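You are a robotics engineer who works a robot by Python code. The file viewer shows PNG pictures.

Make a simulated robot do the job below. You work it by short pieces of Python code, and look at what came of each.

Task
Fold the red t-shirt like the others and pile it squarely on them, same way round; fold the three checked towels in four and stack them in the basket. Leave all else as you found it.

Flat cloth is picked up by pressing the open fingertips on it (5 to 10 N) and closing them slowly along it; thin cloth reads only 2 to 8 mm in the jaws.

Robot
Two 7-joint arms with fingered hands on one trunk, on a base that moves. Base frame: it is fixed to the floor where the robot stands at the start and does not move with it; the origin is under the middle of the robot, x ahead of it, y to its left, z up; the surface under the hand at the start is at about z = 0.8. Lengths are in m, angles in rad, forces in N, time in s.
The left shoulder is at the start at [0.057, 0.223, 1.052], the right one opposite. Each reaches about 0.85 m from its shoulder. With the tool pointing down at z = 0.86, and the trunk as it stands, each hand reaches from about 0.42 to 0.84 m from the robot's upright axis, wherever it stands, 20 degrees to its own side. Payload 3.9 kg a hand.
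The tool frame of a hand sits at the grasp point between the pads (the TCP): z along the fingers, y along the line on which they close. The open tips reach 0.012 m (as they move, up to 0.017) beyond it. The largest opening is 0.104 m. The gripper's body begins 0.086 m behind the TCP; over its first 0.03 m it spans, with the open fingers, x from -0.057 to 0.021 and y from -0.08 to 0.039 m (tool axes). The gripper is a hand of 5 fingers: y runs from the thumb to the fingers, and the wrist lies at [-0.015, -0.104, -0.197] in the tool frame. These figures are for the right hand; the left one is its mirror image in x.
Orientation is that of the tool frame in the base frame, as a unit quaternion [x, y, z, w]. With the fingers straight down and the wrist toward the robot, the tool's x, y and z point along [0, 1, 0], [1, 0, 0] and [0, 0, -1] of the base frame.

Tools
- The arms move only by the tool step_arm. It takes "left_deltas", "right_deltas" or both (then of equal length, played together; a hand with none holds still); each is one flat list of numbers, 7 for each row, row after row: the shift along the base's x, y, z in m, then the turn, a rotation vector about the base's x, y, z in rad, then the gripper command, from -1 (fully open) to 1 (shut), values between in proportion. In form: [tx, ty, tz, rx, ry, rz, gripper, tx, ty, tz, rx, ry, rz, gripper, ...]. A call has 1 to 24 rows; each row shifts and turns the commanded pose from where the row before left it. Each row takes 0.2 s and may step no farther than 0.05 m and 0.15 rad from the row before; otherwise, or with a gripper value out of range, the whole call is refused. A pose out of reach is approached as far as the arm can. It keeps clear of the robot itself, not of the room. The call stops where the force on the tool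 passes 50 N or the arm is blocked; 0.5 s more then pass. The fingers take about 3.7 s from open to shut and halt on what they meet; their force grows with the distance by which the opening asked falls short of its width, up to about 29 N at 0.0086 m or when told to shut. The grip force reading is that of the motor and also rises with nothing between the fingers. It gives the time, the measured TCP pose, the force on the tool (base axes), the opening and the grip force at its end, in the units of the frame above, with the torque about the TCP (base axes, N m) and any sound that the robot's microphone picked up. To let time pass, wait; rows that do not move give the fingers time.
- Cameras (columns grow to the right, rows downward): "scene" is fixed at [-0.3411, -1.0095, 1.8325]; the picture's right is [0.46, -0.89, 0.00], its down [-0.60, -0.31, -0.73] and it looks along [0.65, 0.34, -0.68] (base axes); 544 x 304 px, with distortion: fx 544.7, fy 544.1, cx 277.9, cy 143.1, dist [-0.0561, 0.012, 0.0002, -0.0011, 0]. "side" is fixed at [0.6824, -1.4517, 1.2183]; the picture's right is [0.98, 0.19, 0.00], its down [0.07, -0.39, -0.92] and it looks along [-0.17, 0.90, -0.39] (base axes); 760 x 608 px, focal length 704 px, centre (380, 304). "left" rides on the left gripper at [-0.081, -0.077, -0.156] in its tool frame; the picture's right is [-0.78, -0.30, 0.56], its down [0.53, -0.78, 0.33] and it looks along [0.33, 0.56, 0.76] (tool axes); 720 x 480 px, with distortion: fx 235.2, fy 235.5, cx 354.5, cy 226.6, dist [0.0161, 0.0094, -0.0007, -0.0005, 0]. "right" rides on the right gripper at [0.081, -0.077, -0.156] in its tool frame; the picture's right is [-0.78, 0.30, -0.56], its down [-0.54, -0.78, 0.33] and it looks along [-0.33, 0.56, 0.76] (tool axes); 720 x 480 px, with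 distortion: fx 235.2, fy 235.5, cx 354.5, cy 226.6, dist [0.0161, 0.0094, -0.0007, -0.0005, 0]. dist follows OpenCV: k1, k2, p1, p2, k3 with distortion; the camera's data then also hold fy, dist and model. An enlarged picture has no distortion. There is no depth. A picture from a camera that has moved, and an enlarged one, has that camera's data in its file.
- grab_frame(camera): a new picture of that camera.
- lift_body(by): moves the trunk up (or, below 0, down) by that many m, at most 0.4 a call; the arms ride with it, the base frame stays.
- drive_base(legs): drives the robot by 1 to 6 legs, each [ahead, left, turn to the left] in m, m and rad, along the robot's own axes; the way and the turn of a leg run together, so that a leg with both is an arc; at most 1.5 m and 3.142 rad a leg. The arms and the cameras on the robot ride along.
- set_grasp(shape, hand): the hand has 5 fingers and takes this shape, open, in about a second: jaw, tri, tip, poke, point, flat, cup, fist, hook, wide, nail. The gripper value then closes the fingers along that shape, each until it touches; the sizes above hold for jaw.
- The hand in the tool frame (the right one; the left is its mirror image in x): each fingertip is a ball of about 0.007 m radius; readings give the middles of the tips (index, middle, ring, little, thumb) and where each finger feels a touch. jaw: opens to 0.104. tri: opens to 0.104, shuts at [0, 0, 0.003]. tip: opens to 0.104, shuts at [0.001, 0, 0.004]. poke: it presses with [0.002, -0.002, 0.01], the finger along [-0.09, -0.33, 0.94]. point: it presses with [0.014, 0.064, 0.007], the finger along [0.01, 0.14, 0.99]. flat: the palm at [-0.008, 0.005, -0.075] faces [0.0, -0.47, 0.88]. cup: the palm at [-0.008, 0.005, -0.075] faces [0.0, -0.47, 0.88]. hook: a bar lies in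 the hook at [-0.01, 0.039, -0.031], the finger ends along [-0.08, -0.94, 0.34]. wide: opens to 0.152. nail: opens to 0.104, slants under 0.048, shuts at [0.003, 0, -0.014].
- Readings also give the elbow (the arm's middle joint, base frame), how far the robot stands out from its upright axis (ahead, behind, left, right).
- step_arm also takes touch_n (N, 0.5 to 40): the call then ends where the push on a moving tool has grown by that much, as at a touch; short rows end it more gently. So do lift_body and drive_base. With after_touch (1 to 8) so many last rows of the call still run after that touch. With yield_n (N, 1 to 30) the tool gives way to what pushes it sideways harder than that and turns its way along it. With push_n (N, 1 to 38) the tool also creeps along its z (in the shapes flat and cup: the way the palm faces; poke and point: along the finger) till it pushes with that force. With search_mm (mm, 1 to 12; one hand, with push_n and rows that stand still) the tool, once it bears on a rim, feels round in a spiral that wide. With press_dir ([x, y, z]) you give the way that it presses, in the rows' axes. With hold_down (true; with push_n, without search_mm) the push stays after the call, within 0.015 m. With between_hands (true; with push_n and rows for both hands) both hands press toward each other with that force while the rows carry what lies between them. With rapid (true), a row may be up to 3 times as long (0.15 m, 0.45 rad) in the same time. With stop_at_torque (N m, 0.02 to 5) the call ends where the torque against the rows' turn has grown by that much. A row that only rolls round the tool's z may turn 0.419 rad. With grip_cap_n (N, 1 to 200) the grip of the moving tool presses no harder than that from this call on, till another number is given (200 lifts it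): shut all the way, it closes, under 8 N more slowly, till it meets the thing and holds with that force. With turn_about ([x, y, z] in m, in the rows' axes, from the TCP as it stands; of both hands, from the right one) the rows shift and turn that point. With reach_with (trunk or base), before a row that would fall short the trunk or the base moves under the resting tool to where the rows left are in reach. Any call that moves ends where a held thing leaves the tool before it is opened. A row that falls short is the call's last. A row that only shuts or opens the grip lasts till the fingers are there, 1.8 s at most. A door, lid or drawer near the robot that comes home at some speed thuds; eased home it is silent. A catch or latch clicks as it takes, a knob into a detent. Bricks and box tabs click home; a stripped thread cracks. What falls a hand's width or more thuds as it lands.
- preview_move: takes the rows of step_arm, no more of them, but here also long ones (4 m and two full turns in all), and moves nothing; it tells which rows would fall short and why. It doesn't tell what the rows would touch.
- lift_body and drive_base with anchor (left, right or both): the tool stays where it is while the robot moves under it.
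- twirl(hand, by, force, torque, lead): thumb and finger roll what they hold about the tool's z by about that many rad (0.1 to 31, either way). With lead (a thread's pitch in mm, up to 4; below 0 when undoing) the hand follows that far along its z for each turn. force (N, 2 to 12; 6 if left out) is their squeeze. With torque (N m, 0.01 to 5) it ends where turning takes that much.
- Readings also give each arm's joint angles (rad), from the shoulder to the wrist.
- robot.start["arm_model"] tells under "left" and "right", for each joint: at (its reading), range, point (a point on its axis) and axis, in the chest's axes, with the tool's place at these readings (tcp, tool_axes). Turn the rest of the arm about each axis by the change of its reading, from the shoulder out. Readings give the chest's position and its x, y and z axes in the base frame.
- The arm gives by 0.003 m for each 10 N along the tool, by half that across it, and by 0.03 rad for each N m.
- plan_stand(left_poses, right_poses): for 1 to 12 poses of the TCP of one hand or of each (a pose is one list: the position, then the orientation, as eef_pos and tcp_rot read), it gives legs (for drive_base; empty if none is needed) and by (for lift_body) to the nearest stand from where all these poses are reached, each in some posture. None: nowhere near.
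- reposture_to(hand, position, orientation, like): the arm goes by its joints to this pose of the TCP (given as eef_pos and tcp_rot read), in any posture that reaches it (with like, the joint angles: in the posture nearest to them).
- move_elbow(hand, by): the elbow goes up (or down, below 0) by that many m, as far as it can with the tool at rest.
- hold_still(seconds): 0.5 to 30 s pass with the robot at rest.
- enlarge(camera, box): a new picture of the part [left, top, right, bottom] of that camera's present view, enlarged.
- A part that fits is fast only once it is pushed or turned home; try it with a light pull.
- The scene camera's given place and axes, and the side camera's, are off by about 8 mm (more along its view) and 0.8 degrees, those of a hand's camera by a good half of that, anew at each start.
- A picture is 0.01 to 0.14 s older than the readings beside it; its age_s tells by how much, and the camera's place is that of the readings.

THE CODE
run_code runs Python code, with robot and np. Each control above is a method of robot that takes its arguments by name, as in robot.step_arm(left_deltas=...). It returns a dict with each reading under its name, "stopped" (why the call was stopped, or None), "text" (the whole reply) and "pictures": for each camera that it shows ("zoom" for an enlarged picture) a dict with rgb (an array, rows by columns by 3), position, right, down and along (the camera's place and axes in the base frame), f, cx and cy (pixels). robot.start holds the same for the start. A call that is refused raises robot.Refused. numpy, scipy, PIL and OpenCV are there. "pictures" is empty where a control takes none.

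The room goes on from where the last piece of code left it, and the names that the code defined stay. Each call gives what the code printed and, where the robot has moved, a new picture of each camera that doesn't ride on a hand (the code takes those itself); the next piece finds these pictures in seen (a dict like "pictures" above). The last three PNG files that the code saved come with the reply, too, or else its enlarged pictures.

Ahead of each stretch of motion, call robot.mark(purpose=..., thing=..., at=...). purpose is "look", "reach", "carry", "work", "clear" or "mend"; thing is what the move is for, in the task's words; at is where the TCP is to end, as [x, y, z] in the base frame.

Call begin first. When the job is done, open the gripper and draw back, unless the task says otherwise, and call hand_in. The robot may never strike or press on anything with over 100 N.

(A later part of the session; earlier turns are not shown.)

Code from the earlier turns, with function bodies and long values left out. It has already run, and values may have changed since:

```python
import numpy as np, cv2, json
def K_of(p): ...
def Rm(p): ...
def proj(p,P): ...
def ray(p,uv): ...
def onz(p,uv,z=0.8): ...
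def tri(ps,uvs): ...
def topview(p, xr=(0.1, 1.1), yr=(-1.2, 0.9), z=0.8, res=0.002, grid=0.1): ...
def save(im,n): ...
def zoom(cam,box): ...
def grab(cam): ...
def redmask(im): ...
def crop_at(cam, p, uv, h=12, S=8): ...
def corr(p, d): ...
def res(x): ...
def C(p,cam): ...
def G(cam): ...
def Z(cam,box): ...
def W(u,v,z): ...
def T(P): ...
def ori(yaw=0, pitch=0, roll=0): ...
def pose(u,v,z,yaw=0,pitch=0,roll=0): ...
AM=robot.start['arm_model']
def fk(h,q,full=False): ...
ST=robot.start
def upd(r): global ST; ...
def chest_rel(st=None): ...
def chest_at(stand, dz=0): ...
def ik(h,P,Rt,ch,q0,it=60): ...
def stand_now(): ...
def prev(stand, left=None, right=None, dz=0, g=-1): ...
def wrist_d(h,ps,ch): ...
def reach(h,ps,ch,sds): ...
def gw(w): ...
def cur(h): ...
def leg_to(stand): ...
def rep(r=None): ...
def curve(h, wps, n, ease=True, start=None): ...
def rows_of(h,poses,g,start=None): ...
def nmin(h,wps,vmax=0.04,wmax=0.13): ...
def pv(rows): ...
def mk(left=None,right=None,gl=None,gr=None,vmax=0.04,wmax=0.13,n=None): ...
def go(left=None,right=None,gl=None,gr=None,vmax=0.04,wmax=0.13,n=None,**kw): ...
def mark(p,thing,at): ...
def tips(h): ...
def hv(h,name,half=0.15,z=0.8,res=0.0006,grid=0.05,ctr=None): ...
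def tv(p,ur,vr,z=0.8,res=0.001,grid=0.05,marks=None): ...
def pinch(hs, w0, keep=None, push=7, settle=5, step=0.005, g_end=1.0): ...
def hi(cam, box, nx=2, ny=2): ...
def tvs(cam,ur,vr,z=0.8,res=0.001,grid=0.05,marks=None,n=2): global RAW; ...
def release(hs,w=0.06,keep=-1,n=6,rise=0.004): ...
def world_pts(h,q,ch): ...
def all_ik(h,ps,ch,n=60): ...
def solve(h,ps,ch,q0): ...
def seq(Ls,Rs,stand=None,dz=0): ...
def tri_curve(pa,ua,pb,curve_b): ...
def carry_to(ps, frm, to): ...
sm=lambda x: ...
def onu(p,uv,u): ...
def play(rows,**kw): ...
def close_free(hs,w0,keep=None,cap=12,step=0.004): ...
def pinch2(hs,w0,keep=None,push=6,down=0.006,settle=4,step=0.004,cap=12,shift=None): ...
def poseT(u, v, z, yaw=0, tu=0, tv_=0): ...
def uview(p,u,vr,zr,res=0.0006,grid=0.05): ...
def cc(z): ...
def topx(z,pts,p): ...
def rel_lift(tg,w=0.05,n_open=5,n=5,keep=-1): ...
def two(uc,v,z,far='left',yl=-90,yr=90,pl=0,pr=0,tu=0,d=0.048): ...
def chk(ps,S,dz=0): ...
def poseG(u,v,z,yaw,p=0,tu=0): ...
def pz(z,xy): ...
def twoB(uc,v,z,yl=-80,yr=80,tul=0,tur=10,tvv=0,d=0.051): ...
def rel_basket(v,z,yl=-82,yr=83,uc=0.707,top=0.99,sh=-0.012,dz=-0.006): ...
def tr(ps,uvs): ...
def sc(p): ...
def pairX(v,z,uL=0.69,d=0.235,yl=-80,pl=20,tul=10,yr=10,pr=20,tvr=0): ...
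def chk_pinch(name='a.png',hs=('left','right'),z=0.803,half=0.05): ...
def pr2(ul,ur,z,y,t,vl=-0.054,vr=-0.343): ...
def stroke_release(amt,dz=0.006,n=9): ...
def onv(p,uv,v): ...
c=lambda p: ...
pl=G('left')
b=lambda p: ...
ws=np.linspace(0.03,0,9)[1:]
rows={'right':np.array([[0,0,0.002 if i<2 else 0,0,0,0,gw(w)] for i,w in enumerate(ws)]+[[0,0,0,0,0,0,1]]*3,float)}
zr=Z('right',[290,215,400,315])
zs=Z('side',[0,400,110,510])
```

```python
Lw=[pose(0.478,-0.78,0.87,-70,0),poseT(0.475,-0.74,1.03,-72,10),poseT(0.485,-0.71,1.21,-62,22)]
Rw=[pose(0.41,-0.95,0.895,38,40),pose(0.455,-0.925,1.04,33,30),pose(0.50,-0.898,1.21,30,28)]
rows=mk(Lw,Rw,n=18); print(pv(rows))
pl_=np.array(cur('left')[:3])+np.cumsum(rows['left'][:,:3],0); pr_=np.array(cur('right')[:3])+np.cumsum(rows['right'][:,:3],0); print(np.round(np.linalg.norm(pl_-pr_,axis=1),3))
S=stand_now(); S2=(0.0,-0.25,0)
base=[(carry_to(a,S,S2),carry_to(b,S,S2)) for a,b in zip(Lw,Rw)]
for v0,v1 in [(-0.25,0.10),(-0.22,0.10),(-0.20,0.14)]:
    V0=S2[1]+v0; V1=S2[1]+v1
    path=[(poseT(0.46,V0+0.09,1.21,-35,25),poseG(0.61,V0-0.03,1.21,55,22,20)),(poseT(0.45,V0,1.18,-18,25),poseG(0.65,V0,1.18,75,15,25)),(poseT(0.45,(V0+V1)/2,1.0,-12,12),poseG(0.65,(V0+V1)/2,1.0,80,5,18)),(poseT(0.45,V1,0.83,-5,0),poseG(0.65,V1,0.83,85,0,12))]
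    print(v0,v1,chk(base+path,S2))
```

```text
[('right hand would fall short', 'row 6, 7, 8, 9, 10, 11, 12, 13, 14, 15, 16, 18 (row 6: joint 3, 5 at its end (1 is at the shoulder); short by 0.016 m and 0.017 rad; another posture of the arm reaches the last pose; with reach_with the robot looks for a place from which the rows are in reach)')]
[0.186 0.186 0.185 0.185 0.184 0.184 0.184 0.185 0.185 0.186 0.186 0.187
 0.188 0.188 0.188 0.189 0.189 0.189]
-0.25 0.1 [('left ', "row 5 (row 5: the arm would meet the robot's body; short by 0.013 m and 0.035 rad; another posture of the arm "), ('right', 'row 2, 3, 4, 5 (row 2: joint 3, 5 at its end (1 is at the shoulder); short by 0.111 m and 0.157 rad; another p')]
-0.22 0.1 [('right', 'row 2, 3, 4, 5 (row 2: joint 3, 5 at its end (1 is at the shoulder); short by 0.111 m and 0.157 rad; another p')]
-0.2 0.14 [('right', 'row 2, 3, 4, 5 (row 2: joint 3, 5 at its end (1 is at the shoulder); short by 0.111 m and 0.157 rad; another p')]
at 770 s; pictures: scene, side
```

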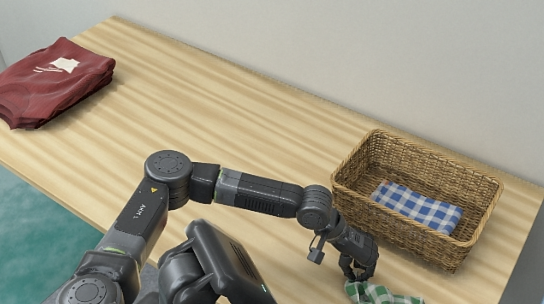

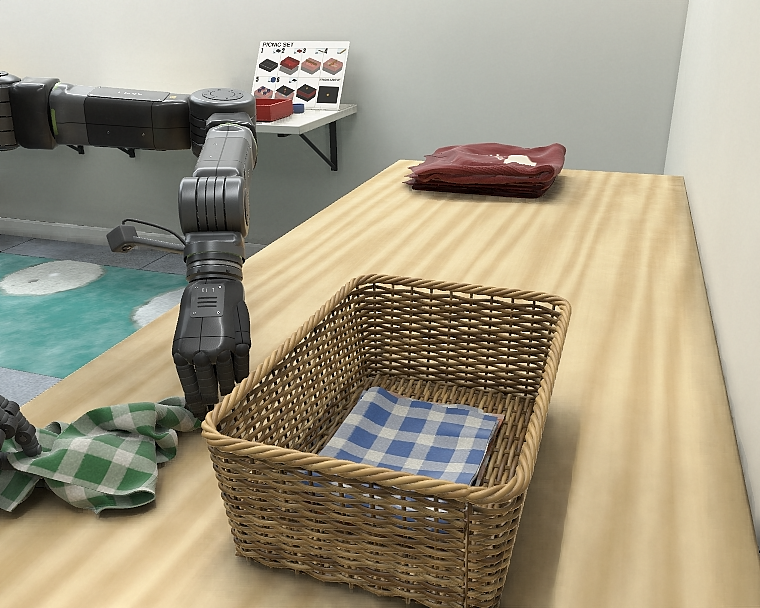

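```python
print(AM['right']['range'])
Lw=[pose(0.478,-0.78,0.87,-70,0),poseT(0.47,-0.74,1.03,-68,10),poseT(0.47,-0.71,1.21,-55,22)]
for Rw in ([pose(0.40,-0.95,0.895,62,22),pose(0.445,-0.925,1.04,65,12),poseG(0.52,-0.89,1.21,55,20,15)],
           [pose(0.40,-0.95,0.895,55,15),pose(0.445,-0.925,1.04,50,8),poseG(0.52,-0.89,1.21,45,20,15)],
           [pose(0.40,-0.95,0.89,45,10),pose(0.445,-0.925,1.04,45,5),poseG(0.52,-0.89,1.21,45,20,10)],
           [pose(0.40,-0.95,0.895,72,18),pose(0.445,-0.925,1.04,75,5),poseG(0.52,-0.89,1.21,60,15,20)]):
    rows=mk(Lw,Rw,n=20); print([x[1][:160] for x in pv(rows)])
```

```text
[[-1.15192, 2.96706], [-0.40143, 2.56563], [-2.56563, 2.56563], [0.03491, 2.51327], [-2.86234, 2.86234], [-2.00713, 2.00713], [-3.00197, 3.00197]]
[]
['row 6, 7, 8, 9, 10, 11, 12, 13 (row 6: joint 3, 5 at its end (1 is at the shoulder); short by 0.004 m and 0.035 rad; another posture of the arm reaches the last']
['row 6, 7, 8, 9, 10, 11, 12, 13, 14 (row 6: joint 3, 5 at its end (1 is at the shoulder); short by 0.005 m and 0.052 rad; another posture of the arm reaches the ']
[]
at 770 s; pictures: scene, side
```

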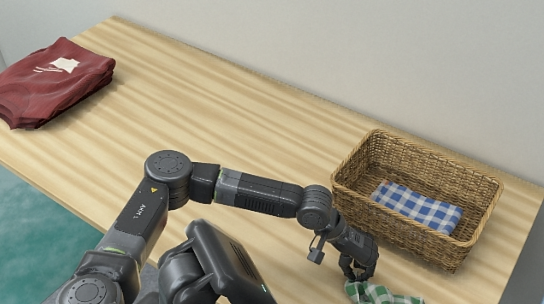

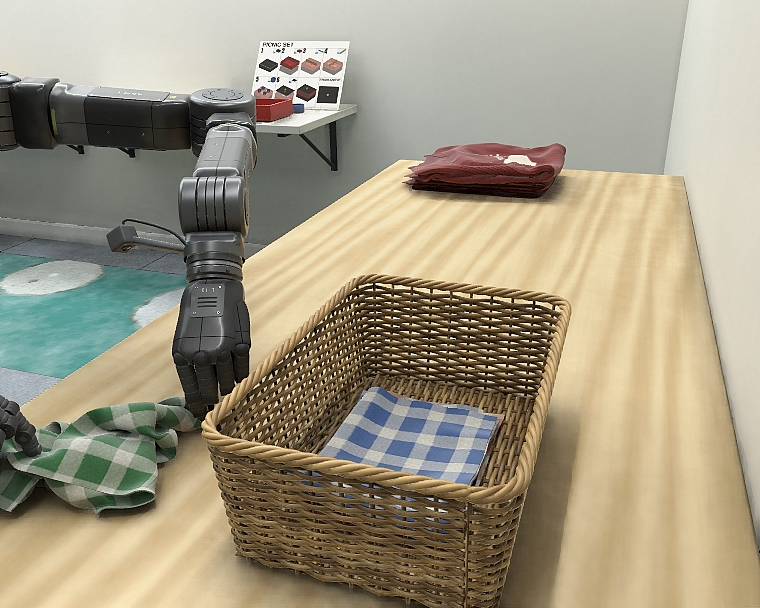

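```python
Rw=[pose(0.40,-0.95,0.895,63,21),pose(0.445,-0.925,1.04,67,11),poseG(0.515,-0.892,1.21,55,20,15)]
rows=mk(Lw,Rw,n=20); s=pv(rows); print(s)
pl_=np.array(cur('left')[:3])+np.cumsum(rows['left'][:,:3],0); pr_=np.array(cur('right')[:3])+np.cumsum(rows['right'][:,:3],0); print(np.round(np.linalg.norm(pl_-pr_,axis=1),3))
if not s:
    mark('work','green checked towel',Lw[-1]); play(rows); rep()
    save(np.hstack([G('left')['rgb'],G('right')['rgb']]),'b.png')
```

```text
[]
[0.186 0.186 0.187 0.189 0.192 0.198 0.204 0.212 0.216 0.214 0.208 0.201
 0.196 0.193 0.191 0.189 0.188 0.188 0.187 0.187 0.187]
t 775.1 stopped: None | stand [-0.042 -0.772 -0.036] chest z 1.0866
  left [ 0.4707 -0.7091  1.2057] ypr [-57.2  12.3  17.9] F [0.6 0.4 1.2] open 0.0063 grip 10.2 elbow [ 0.24 -0.37  1.23] q [ 2.25  0.63 -1.36  1.66  1.68 -1.22  0.1 ]
  right [ 0.5167 -0.892   1.209 ] ypr [ 60.5  28.  -13.7] F [ 0.3 -0.4 -0.3] open 0.0112 grip 11.1 elbow [ 0.17 -1.22  1.26] q [ 2.55  0.82 -1.98  1.62  2.29 -0.65 -0.4 ]
at 776 s; pictures: scene, side, b.png
```

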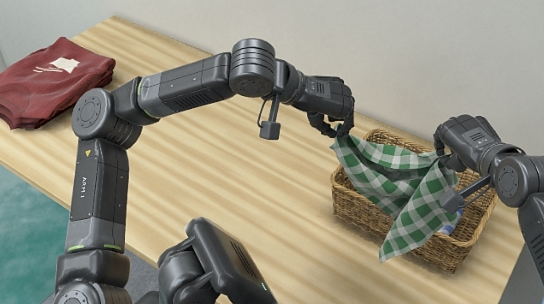

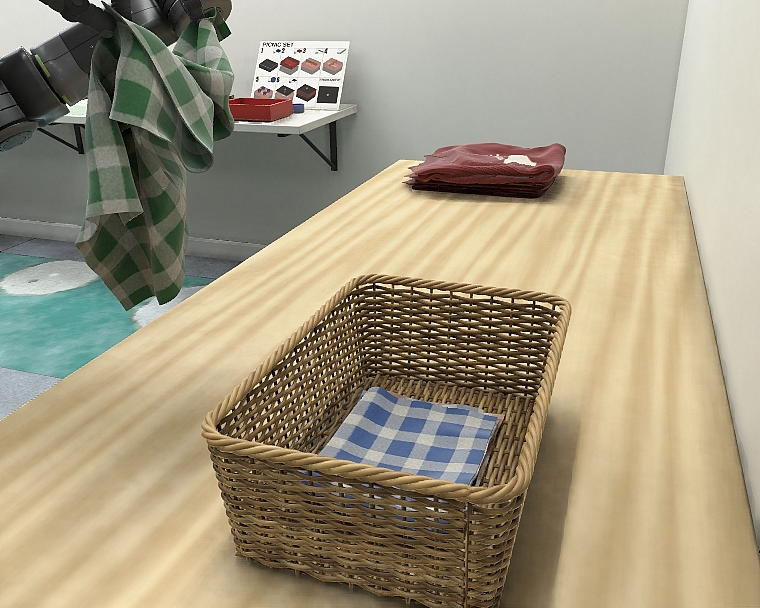

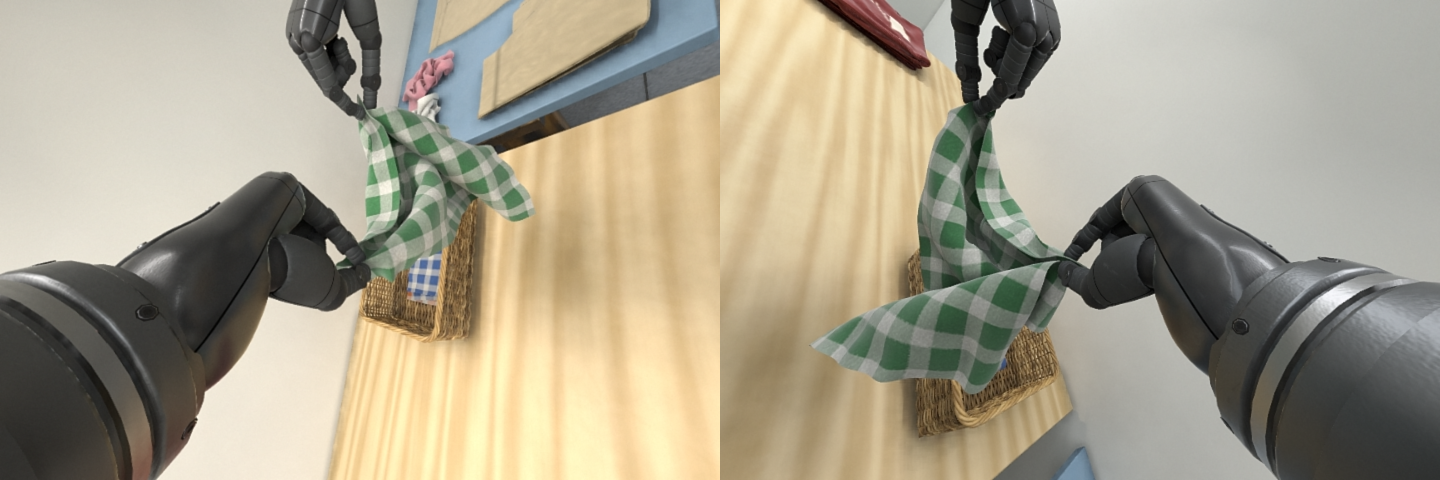

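```python
zs=Z('side',[0,0,280,320]); save(cv2.resize(zs['rgb'],None,fx=1.3,fy=1.3,interpolation=cv2.INTER_CUBIC),'a.png')
zc=Z('scene',[310,110,490,270]); save(cv2.resize(zc['rgb'],None,fx=2,fy=2,interpolation=cv2.INTER_CUBIC),'b.png')
zl=Z('left',[310,70,550,310]); zr=Z('right',[180,80,400,340]); save(np.vstack([zl['rgb'],zr['rgb']]),'c.png')
```

```text
at 777 s; pictures: a.png, b.png, c.png
```

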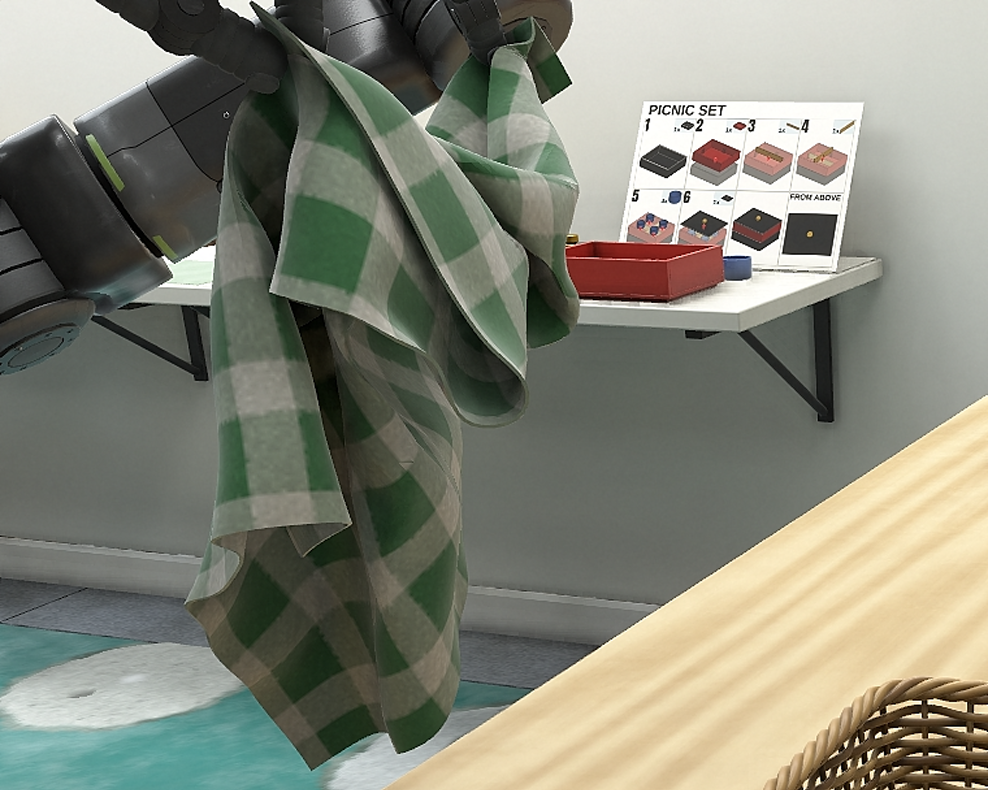

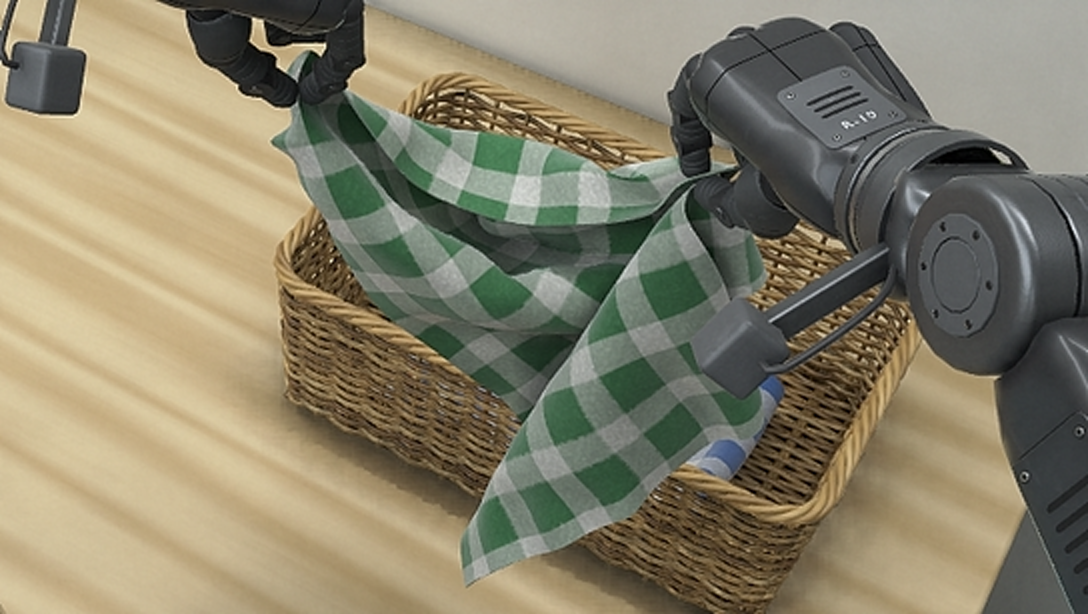

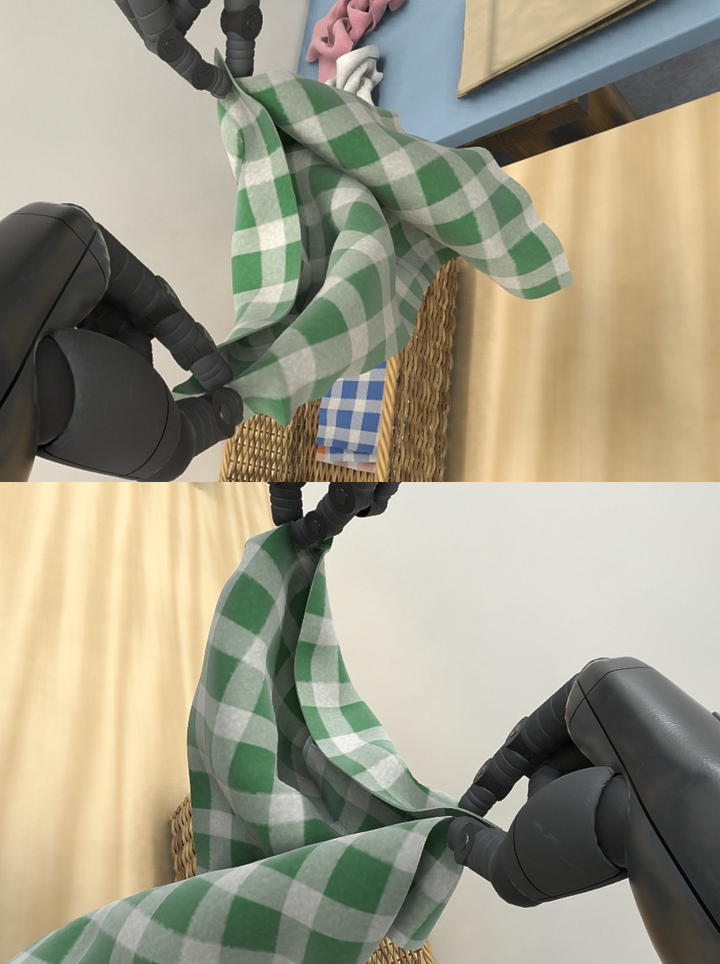

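```python
L=poseG(0.48,-0.68,1.285,-45,20,25)
R=poseG(0.49,-0.90,1.16,58,25,15)
mark('mend','green checked towel',L)
rows=mk([L],[R],gr=gw(0.04),n=9); rows['left'][:,:6]=np.vstack([np.zeros((3,6)),mk([L],n=6)['left'][:,:6]]); rows['right'][:,:6]=np.vstack([np.zeros((3,6)),mk(right=[R],n=6)['right'][:,:6]])
s=pv(rows); print(s)
if not s:
    play(rows); upd(robot.hold_still(seconds=1.0)); rep()
    save(np.hstack([G('left')['rgb'],G('right')['rgb']]),'b.png'); zs=Z('side',[80,0,400,400]); save(zs['rgb'],'a.png')
```

```text
[]
t 781.4 stopped: None | stand [-0.042 -0.772 -0.036] chest z 1.0865
  left [ 0.4795 -0.6802  1.2848] ypr [-55.5  36.3  22.2] F [0.2 0.7 0.7] open 0.0063 grip 11.0 elbow [ 0.21 -0.32  1.21] q [ 2.24  0.81 -1.28  1.78  1.49 -0.94  0.25]
  right [ 0.4891 -0.9009  1.1604] ypr [ 65.4  32.2 -15.4] F [ 0.4 -0.5 -0.1] open 0.0399 grip 0.1 elbow [ 0.15 -1.26  1.21] q [ 2.48  0.99 -1.98  1.83  2.27 -0.51 -0.49]
at 783 s; pictures: scene, side, b.png, a.png
```

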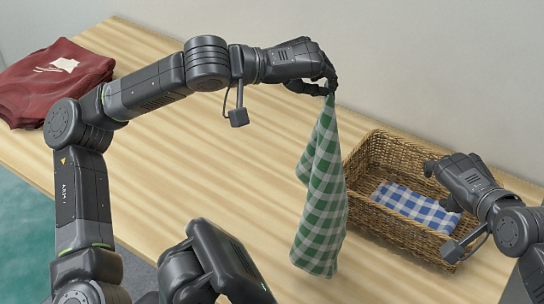

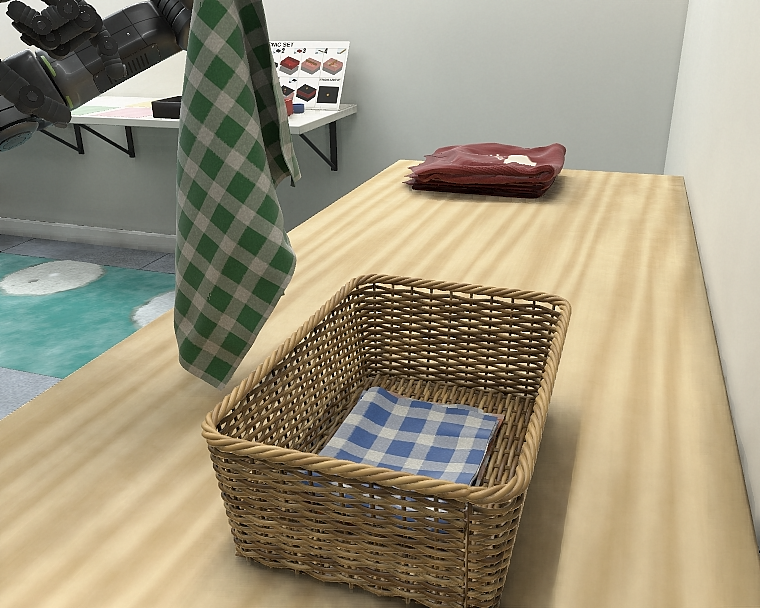

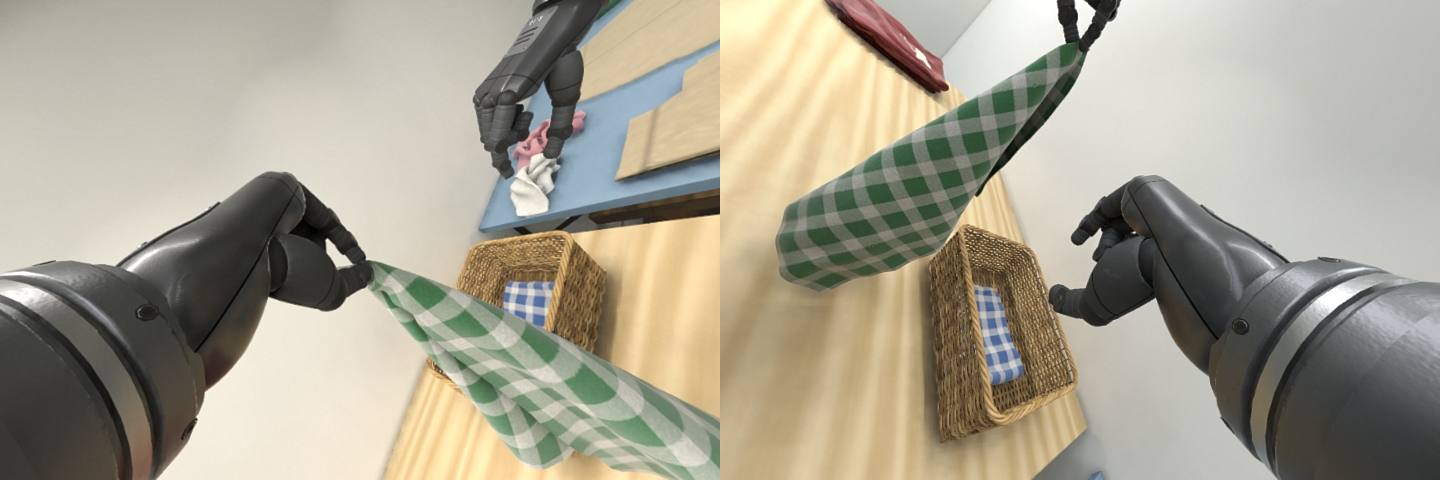

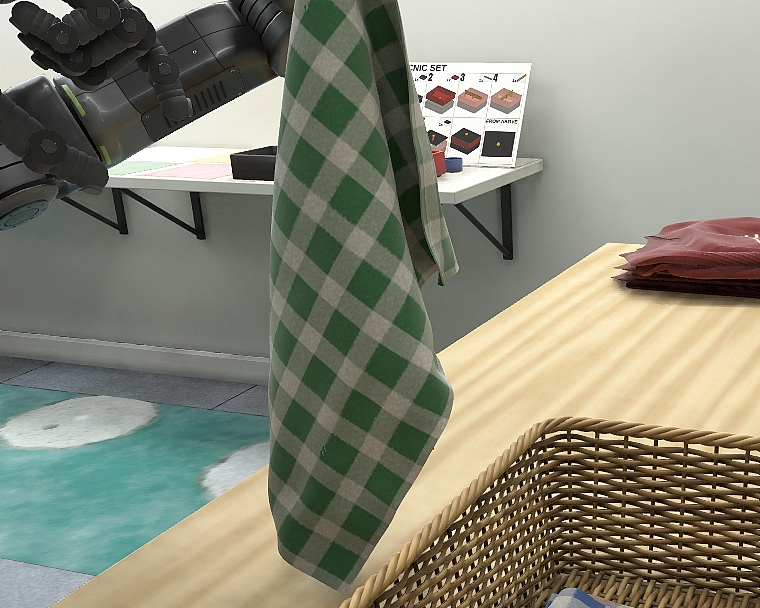

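```python
Lw=[poseG(0.52,-0.655,1.23,-38,20,20),poseG(0.585,-0.595,1.13,-25,18,12)]
Rw=[poseG(0.46,-0.96,1.11,62,18,12),poseT(0.44,-1.02,1.05,66,10)]
mark('work','green checked towel',W(0.55,0.14,0.84))
go(left=Lw,right=Rw,n=9); rep()
upd(robot.drive_base(legs=[leg_to((0.0,-0.47,0))])); rep()
c=T(ST['left_eef_pos'])
r=go(left=[poseG(c[0]+0.02,c[1]+0.09,1.0,-18,12,8),poseG(c[0]+0.035,c[1]+0.18,0.87,-12,8,3)],n=11); rep()
save(tvs('scene',(0.30,0.95),(-0.72,0.0),0.803,0.0009),'a.png'); save(np.hstack([G('left')['rgb'],G('right')['rgb']]),'b.png')
```

```text
t 786.5 stopped: None | stand [-0.042 -0.772 -0.036] chest z 1.0863
  left [ 0.5849 -0.5953  1.1305] ypr [-26.9  29.1   5.6] F [0.5 0.7 0.8] open 0.0063 grip 10.6 elbow [ 0.22 -0.31  1.15] q [ 2.01  0.88 -1.45  1.71  1.23 -0.88  0.52]
  right [ 0.4391 -1.0204  1.0502] ypr [66.1  4.1 -8.9] F [ 0.1 -0.6  0.1] open 0.0399 grip 0.1 elbow [ 0.12 -1.28  1.19] q [ 2.51  1.13 -2.09  1.82  2.2  -1.03 -0.62]
t 789.3 stopped: None | stand [ 0.004 -0.471  0.48 ] chest z 1.0863
  left [ 0.6252 -0.2886  1.13  ] ypr [-26.8  28.8   5.5] F [0.8 0.7 0.8] open 0.0063 grip 11.0 elbow [ 0.26 -0.    1.15] q [ 2.01  0.88 -1.45  1.7   1.24 -0.88  0.52]
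  right [ 0.4813 -0.714   1.0504] ypr [66.4  3.9 -8.8] F [ 0.3 -0.7  0.1] open 0.0399 grip 0.1 elbow [ 0.17 -0.98  1.19] q [ 2.51  1.13 -2.09  1.82  2.2  -1.03 -0.62]
t 792.6 stopped: None | stand [ 0.004 -0.471  0.48 ] chest z 1.0862
  left [ 0.6594 -0.1083  0.8697] ypr [-11.9  10.9   0.5] F [0.7 0.2 1. ] open 0.0063 grip 10.8 elbow [0.24 0.02 1.07] q [ 1.65  1.01 -1.61  1.38  1.35 -0.66  0.26]
  right [ 0.4811 -0.7142  1.0504] ypr [66.4  4.1 -8.9] F [ 0.4 -0.6  0. ] open 0.0399 grip 0.1 elbow [ 0.17 -0.98  1.19] q [ 2.51  1.13 -2.09  1.82  2.2  -1.03 -0.62]
at 793 s; pictures: scene, side, a.png, b.png
```

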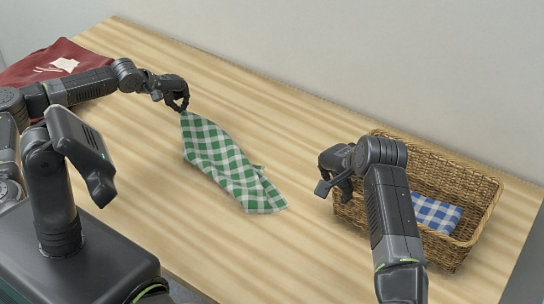

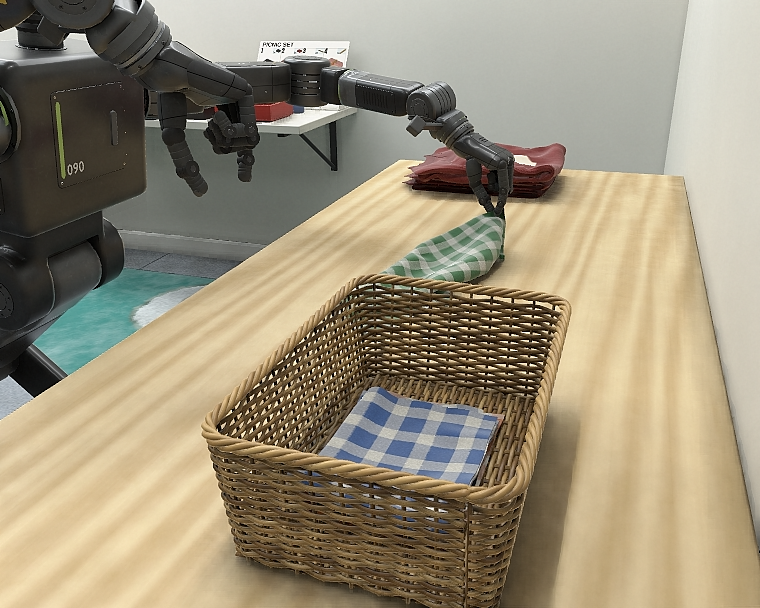

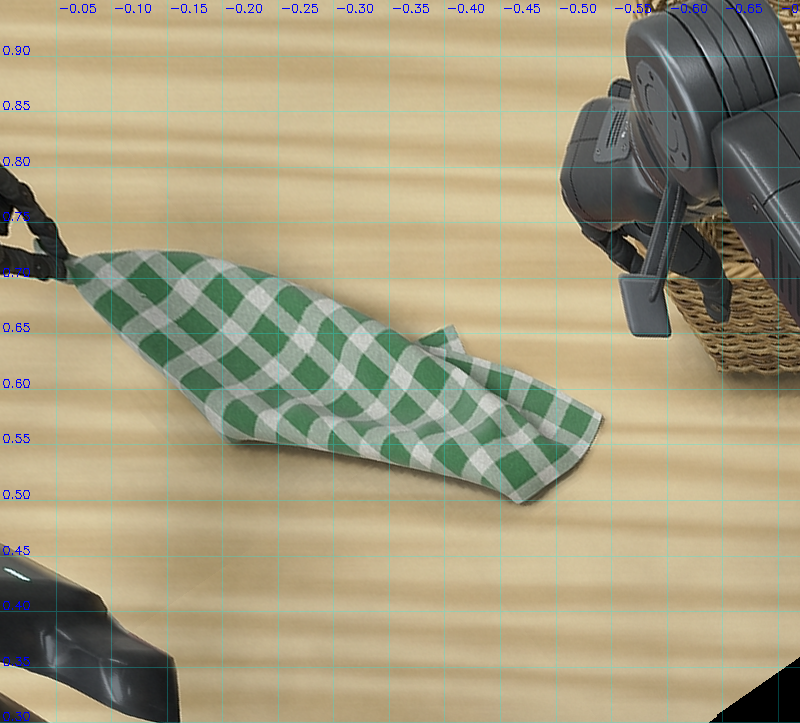

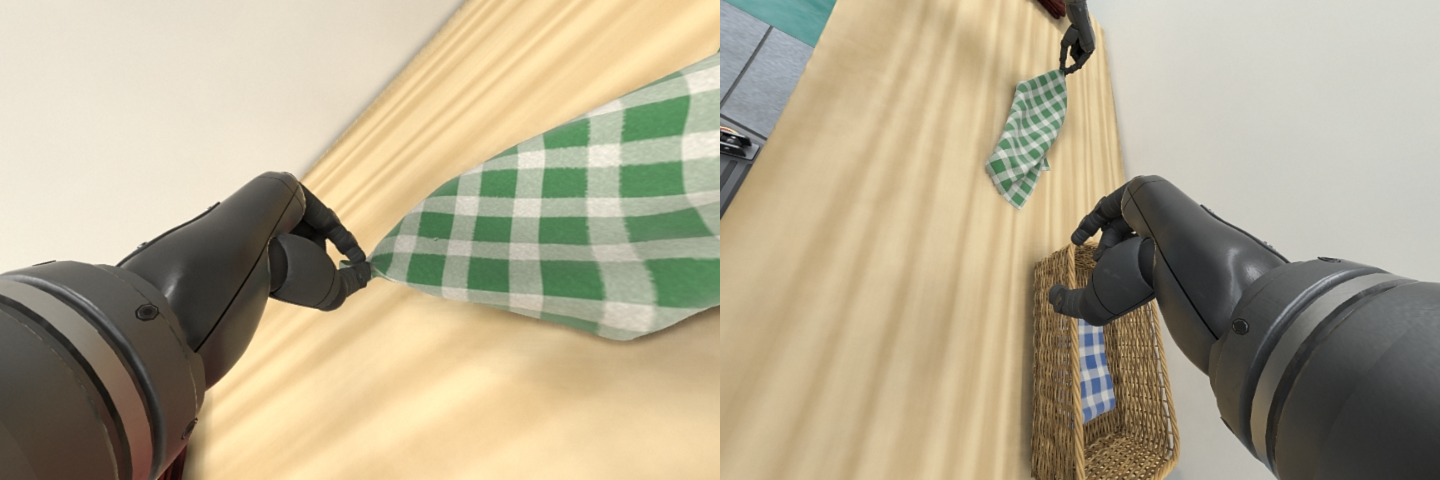

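```python
upd(robot.drive_base(legs=[leg_to((0.0,-0.25,0))])); rep()
save(tvs('scene',(0.35,0.90),(-0.45,0.20),0.803,0.0008),'a.png'); save(np.hstack([G('left')['rgb'],G('right')['rgb']]),'b.png'); save(Z('side',[380,150,580,300])['rgb'],'c.png')
```

```text
t 794.8 stopped: None | stand [-0.002 -0.245  0.136] chest z 1.0862
  left [0.6598 0.1086 0.87  ] ypr [-12.4  11.    0.5] F [0.4 0.1 1. ] open 0.0063 grip 10.8 elbow [0.24 0.24 1.07] q [ 1.65  1.01 -1.61  1.38  1.36 -0.66  0.26]
  right [ 0.4759 -0.4956  1.0507] ypr [65.9  4.  -8.9] F [ 0.3 -0.4  0. ] open 0.0399 grip 0.1 elbow [ 0.16 -0.76  1.19] q [ 2.51  1.13 -2.09  1.82  2.2  -1.03 -0.62]
at 795 s; pictures: scene, side, a.png, b.png, c.png
```

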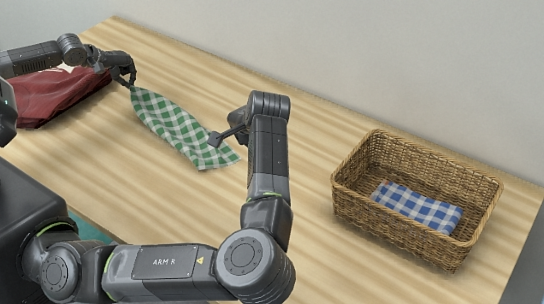

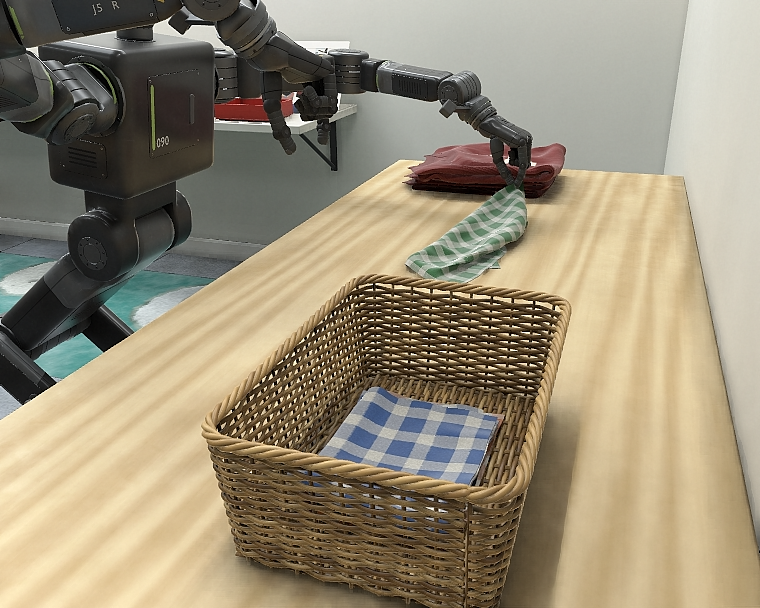

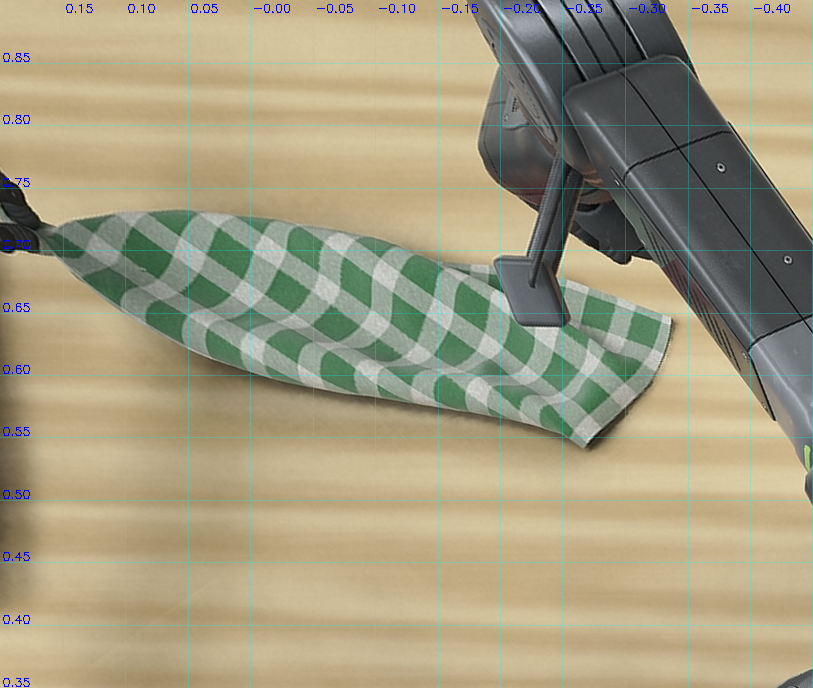

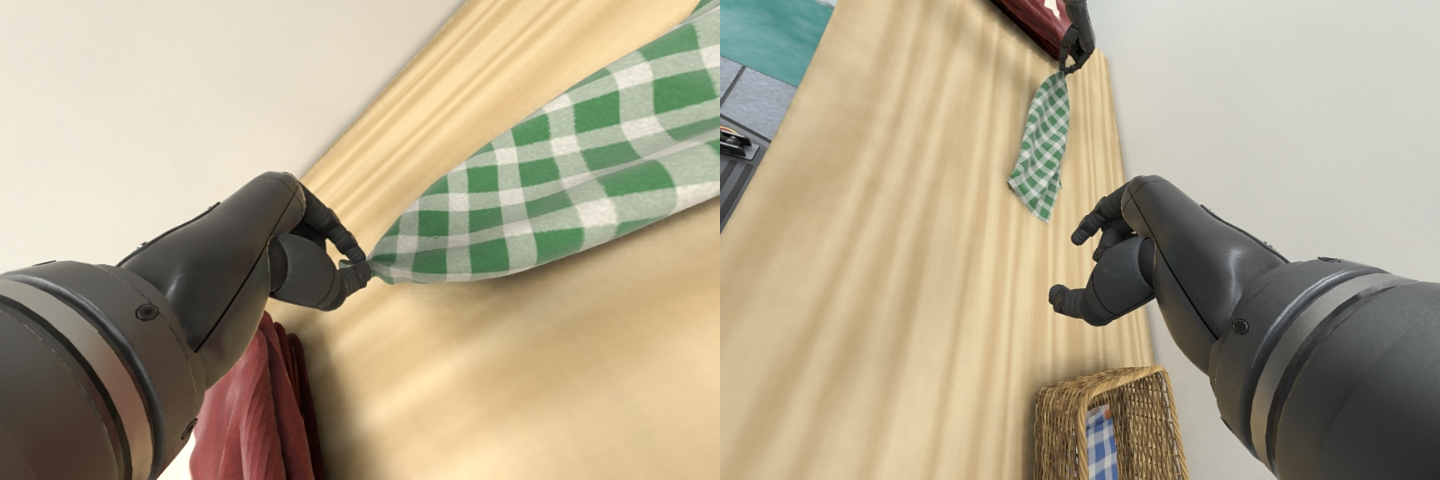

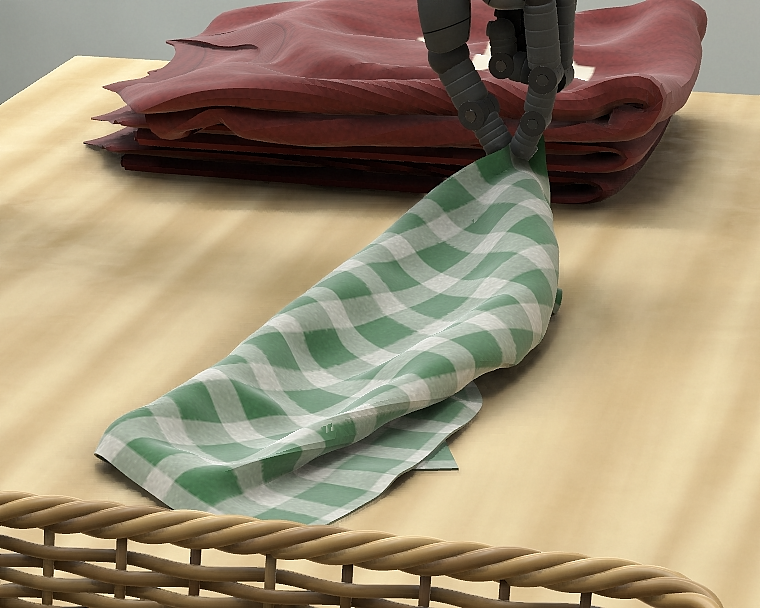

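```python
zr=Z('right',[275,140,365,235]); save(tv(zr,(0.52,0.72),(-0.37,-0.15),0.803,0.0003,0.02),'a.png')
R=pose(0.637,-0.298,0.823,76,0,0)
print(pv(mk(right=[poseT(0.58,-0.37,0.93,72,5),R])))
```

```text
[]
at 795 s; pictures: scene, side, a.png
```

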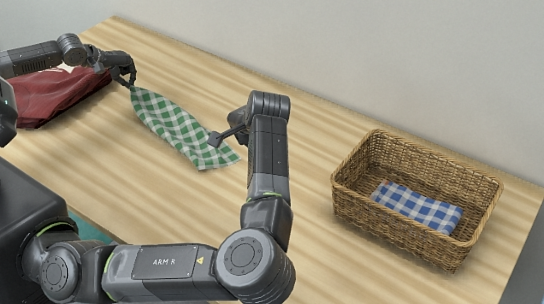

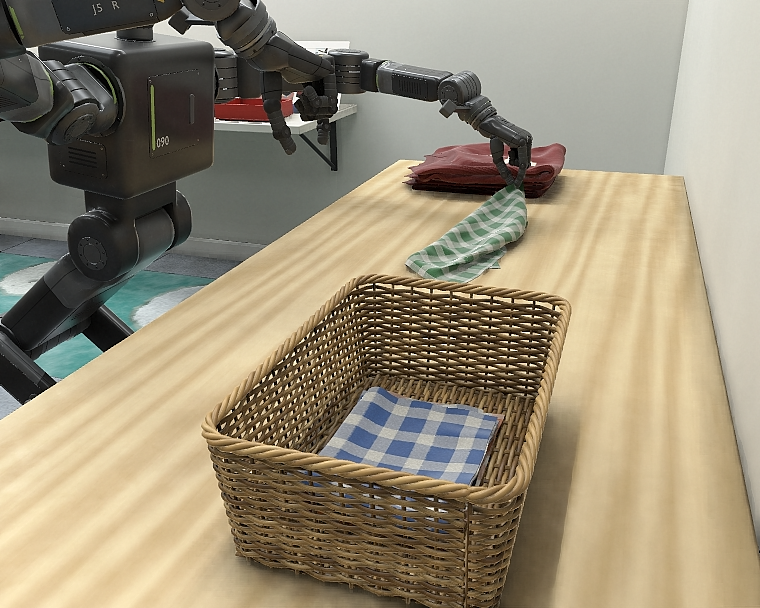

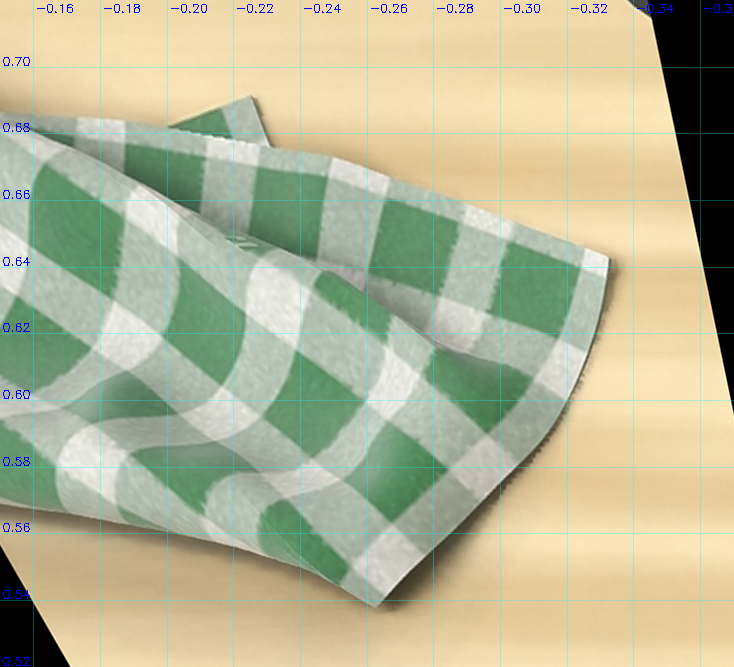

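```python
R=pose(0.641,-0.294,0.823,71,-0.3,0)
mark('reach','green checked towel',pose(0.641,-0.294,0.812,71))
go(right=[poseT(0.585,-0.365,0.92,70,4),R],gr=gw(0.04),n=12); rep()
chk_pinch('a.png',hs=('right',),z=0.803,half=0.06)
```

```text
t 798.1 stopped: None | stand [-0.002 -0.245  0.136] chest z 1.0867
  left [0.66   0.1088 0.8699] ypr [-12.4  11.    0.5] F [0.8 0.7 1.4] open 0.0063 grip 10.9 elbow [0.24 0.24 1.07] q [ 1.65  1.01 -1.61  1.39  1.35 -0.66  0.26]
  right [ 0.6417 -0.2951  0.8235] ypr [70.7 -0.2 -0.1] F [ 0.1 -0.7  0.3] open 0.0399 grip 0.0 elbow [ 0.36 -0.55  1.09] q [ 1.76  0.29 -1.96  0.93  2.35 -0.84 -0.9 ]
at 798 s; pictures: scene, side, a.png
```

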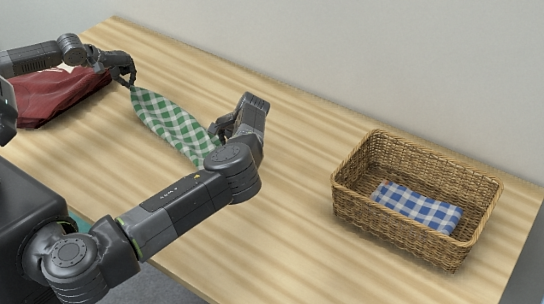

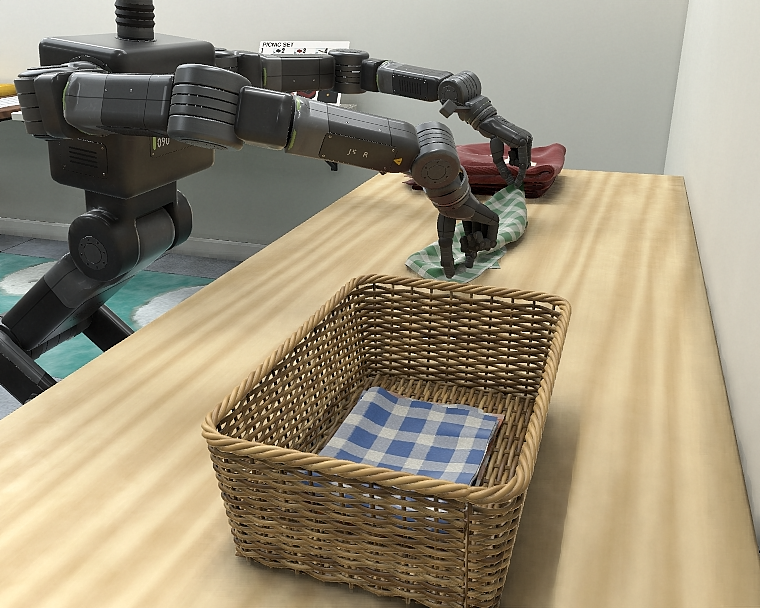

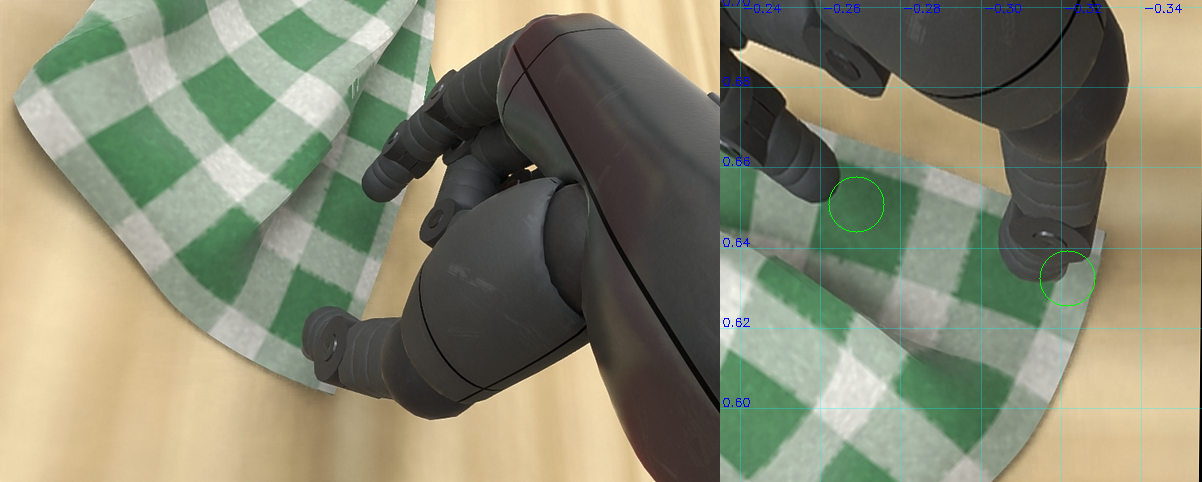

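```python
pinch2(('right',),{'right':0.04},{'right':1},push=9,down=0.009,cap=11,shift={'right':(0.0,0.002)})
save(Z('right',[290,215,410,325])['rgb'],'a.png'); save(Z('side',[410,210,520,298])['rgb'],'b.png')
```

```text
t 799.7 stopped: None | stand [-0.002 -0.245  0.136] chest z 1.0867
  left [0.6597 0.1085 0.8698] ypr [-12.4  11.    0.5] F [0.6 0.5 1.3] open 0.0063 grip 11.5 elbow [0.24 0.24 1.07] q [ 1.65  1.   -1.61  1.38  1.35 -0.66  0.26]
  right [ 0.6424 -0.2931  0.8127] ypr [70.6 -0.1 -0.1] F [-0.6 -1.3  9.2] open 0.0386 grip 0.1 elbow [ 0.37 -0.54  1.09] q [ 1.73  0.28 -1.95  0.9   2.34 -0.83 -0.91]
t 802.5 stopped: None | stand [-0.002 -0.245  0.136] chest z 1.0867
  left [0.6598 0.1087 0.87  ] ypr [-12.4  11.    0.5] F [0.6 0.6 0.9] open 0.0063 grip 11.0 elbow [0.24 0.24 1.07] q [ 1.65  1.01 -1.61  1.38  1.35 -0.66  0.26]
  right [ 0.6474 -0.2765  0.811 ] ypr [70.6 -0.1 -0.1] F [-0.1 -2.2  7.9] open 0.0106 grip 10.9 elbow [ 0.37 -0.53  1.08] q [ 1.71  0.23 -1.93  0.84  2.33 -0.84 -0.9 ]
   right_touch [[0.0046, 0.0088, 0.0114], None, None, None, None]
at 803 s; pictures: scene, side, a.png, b.png
```

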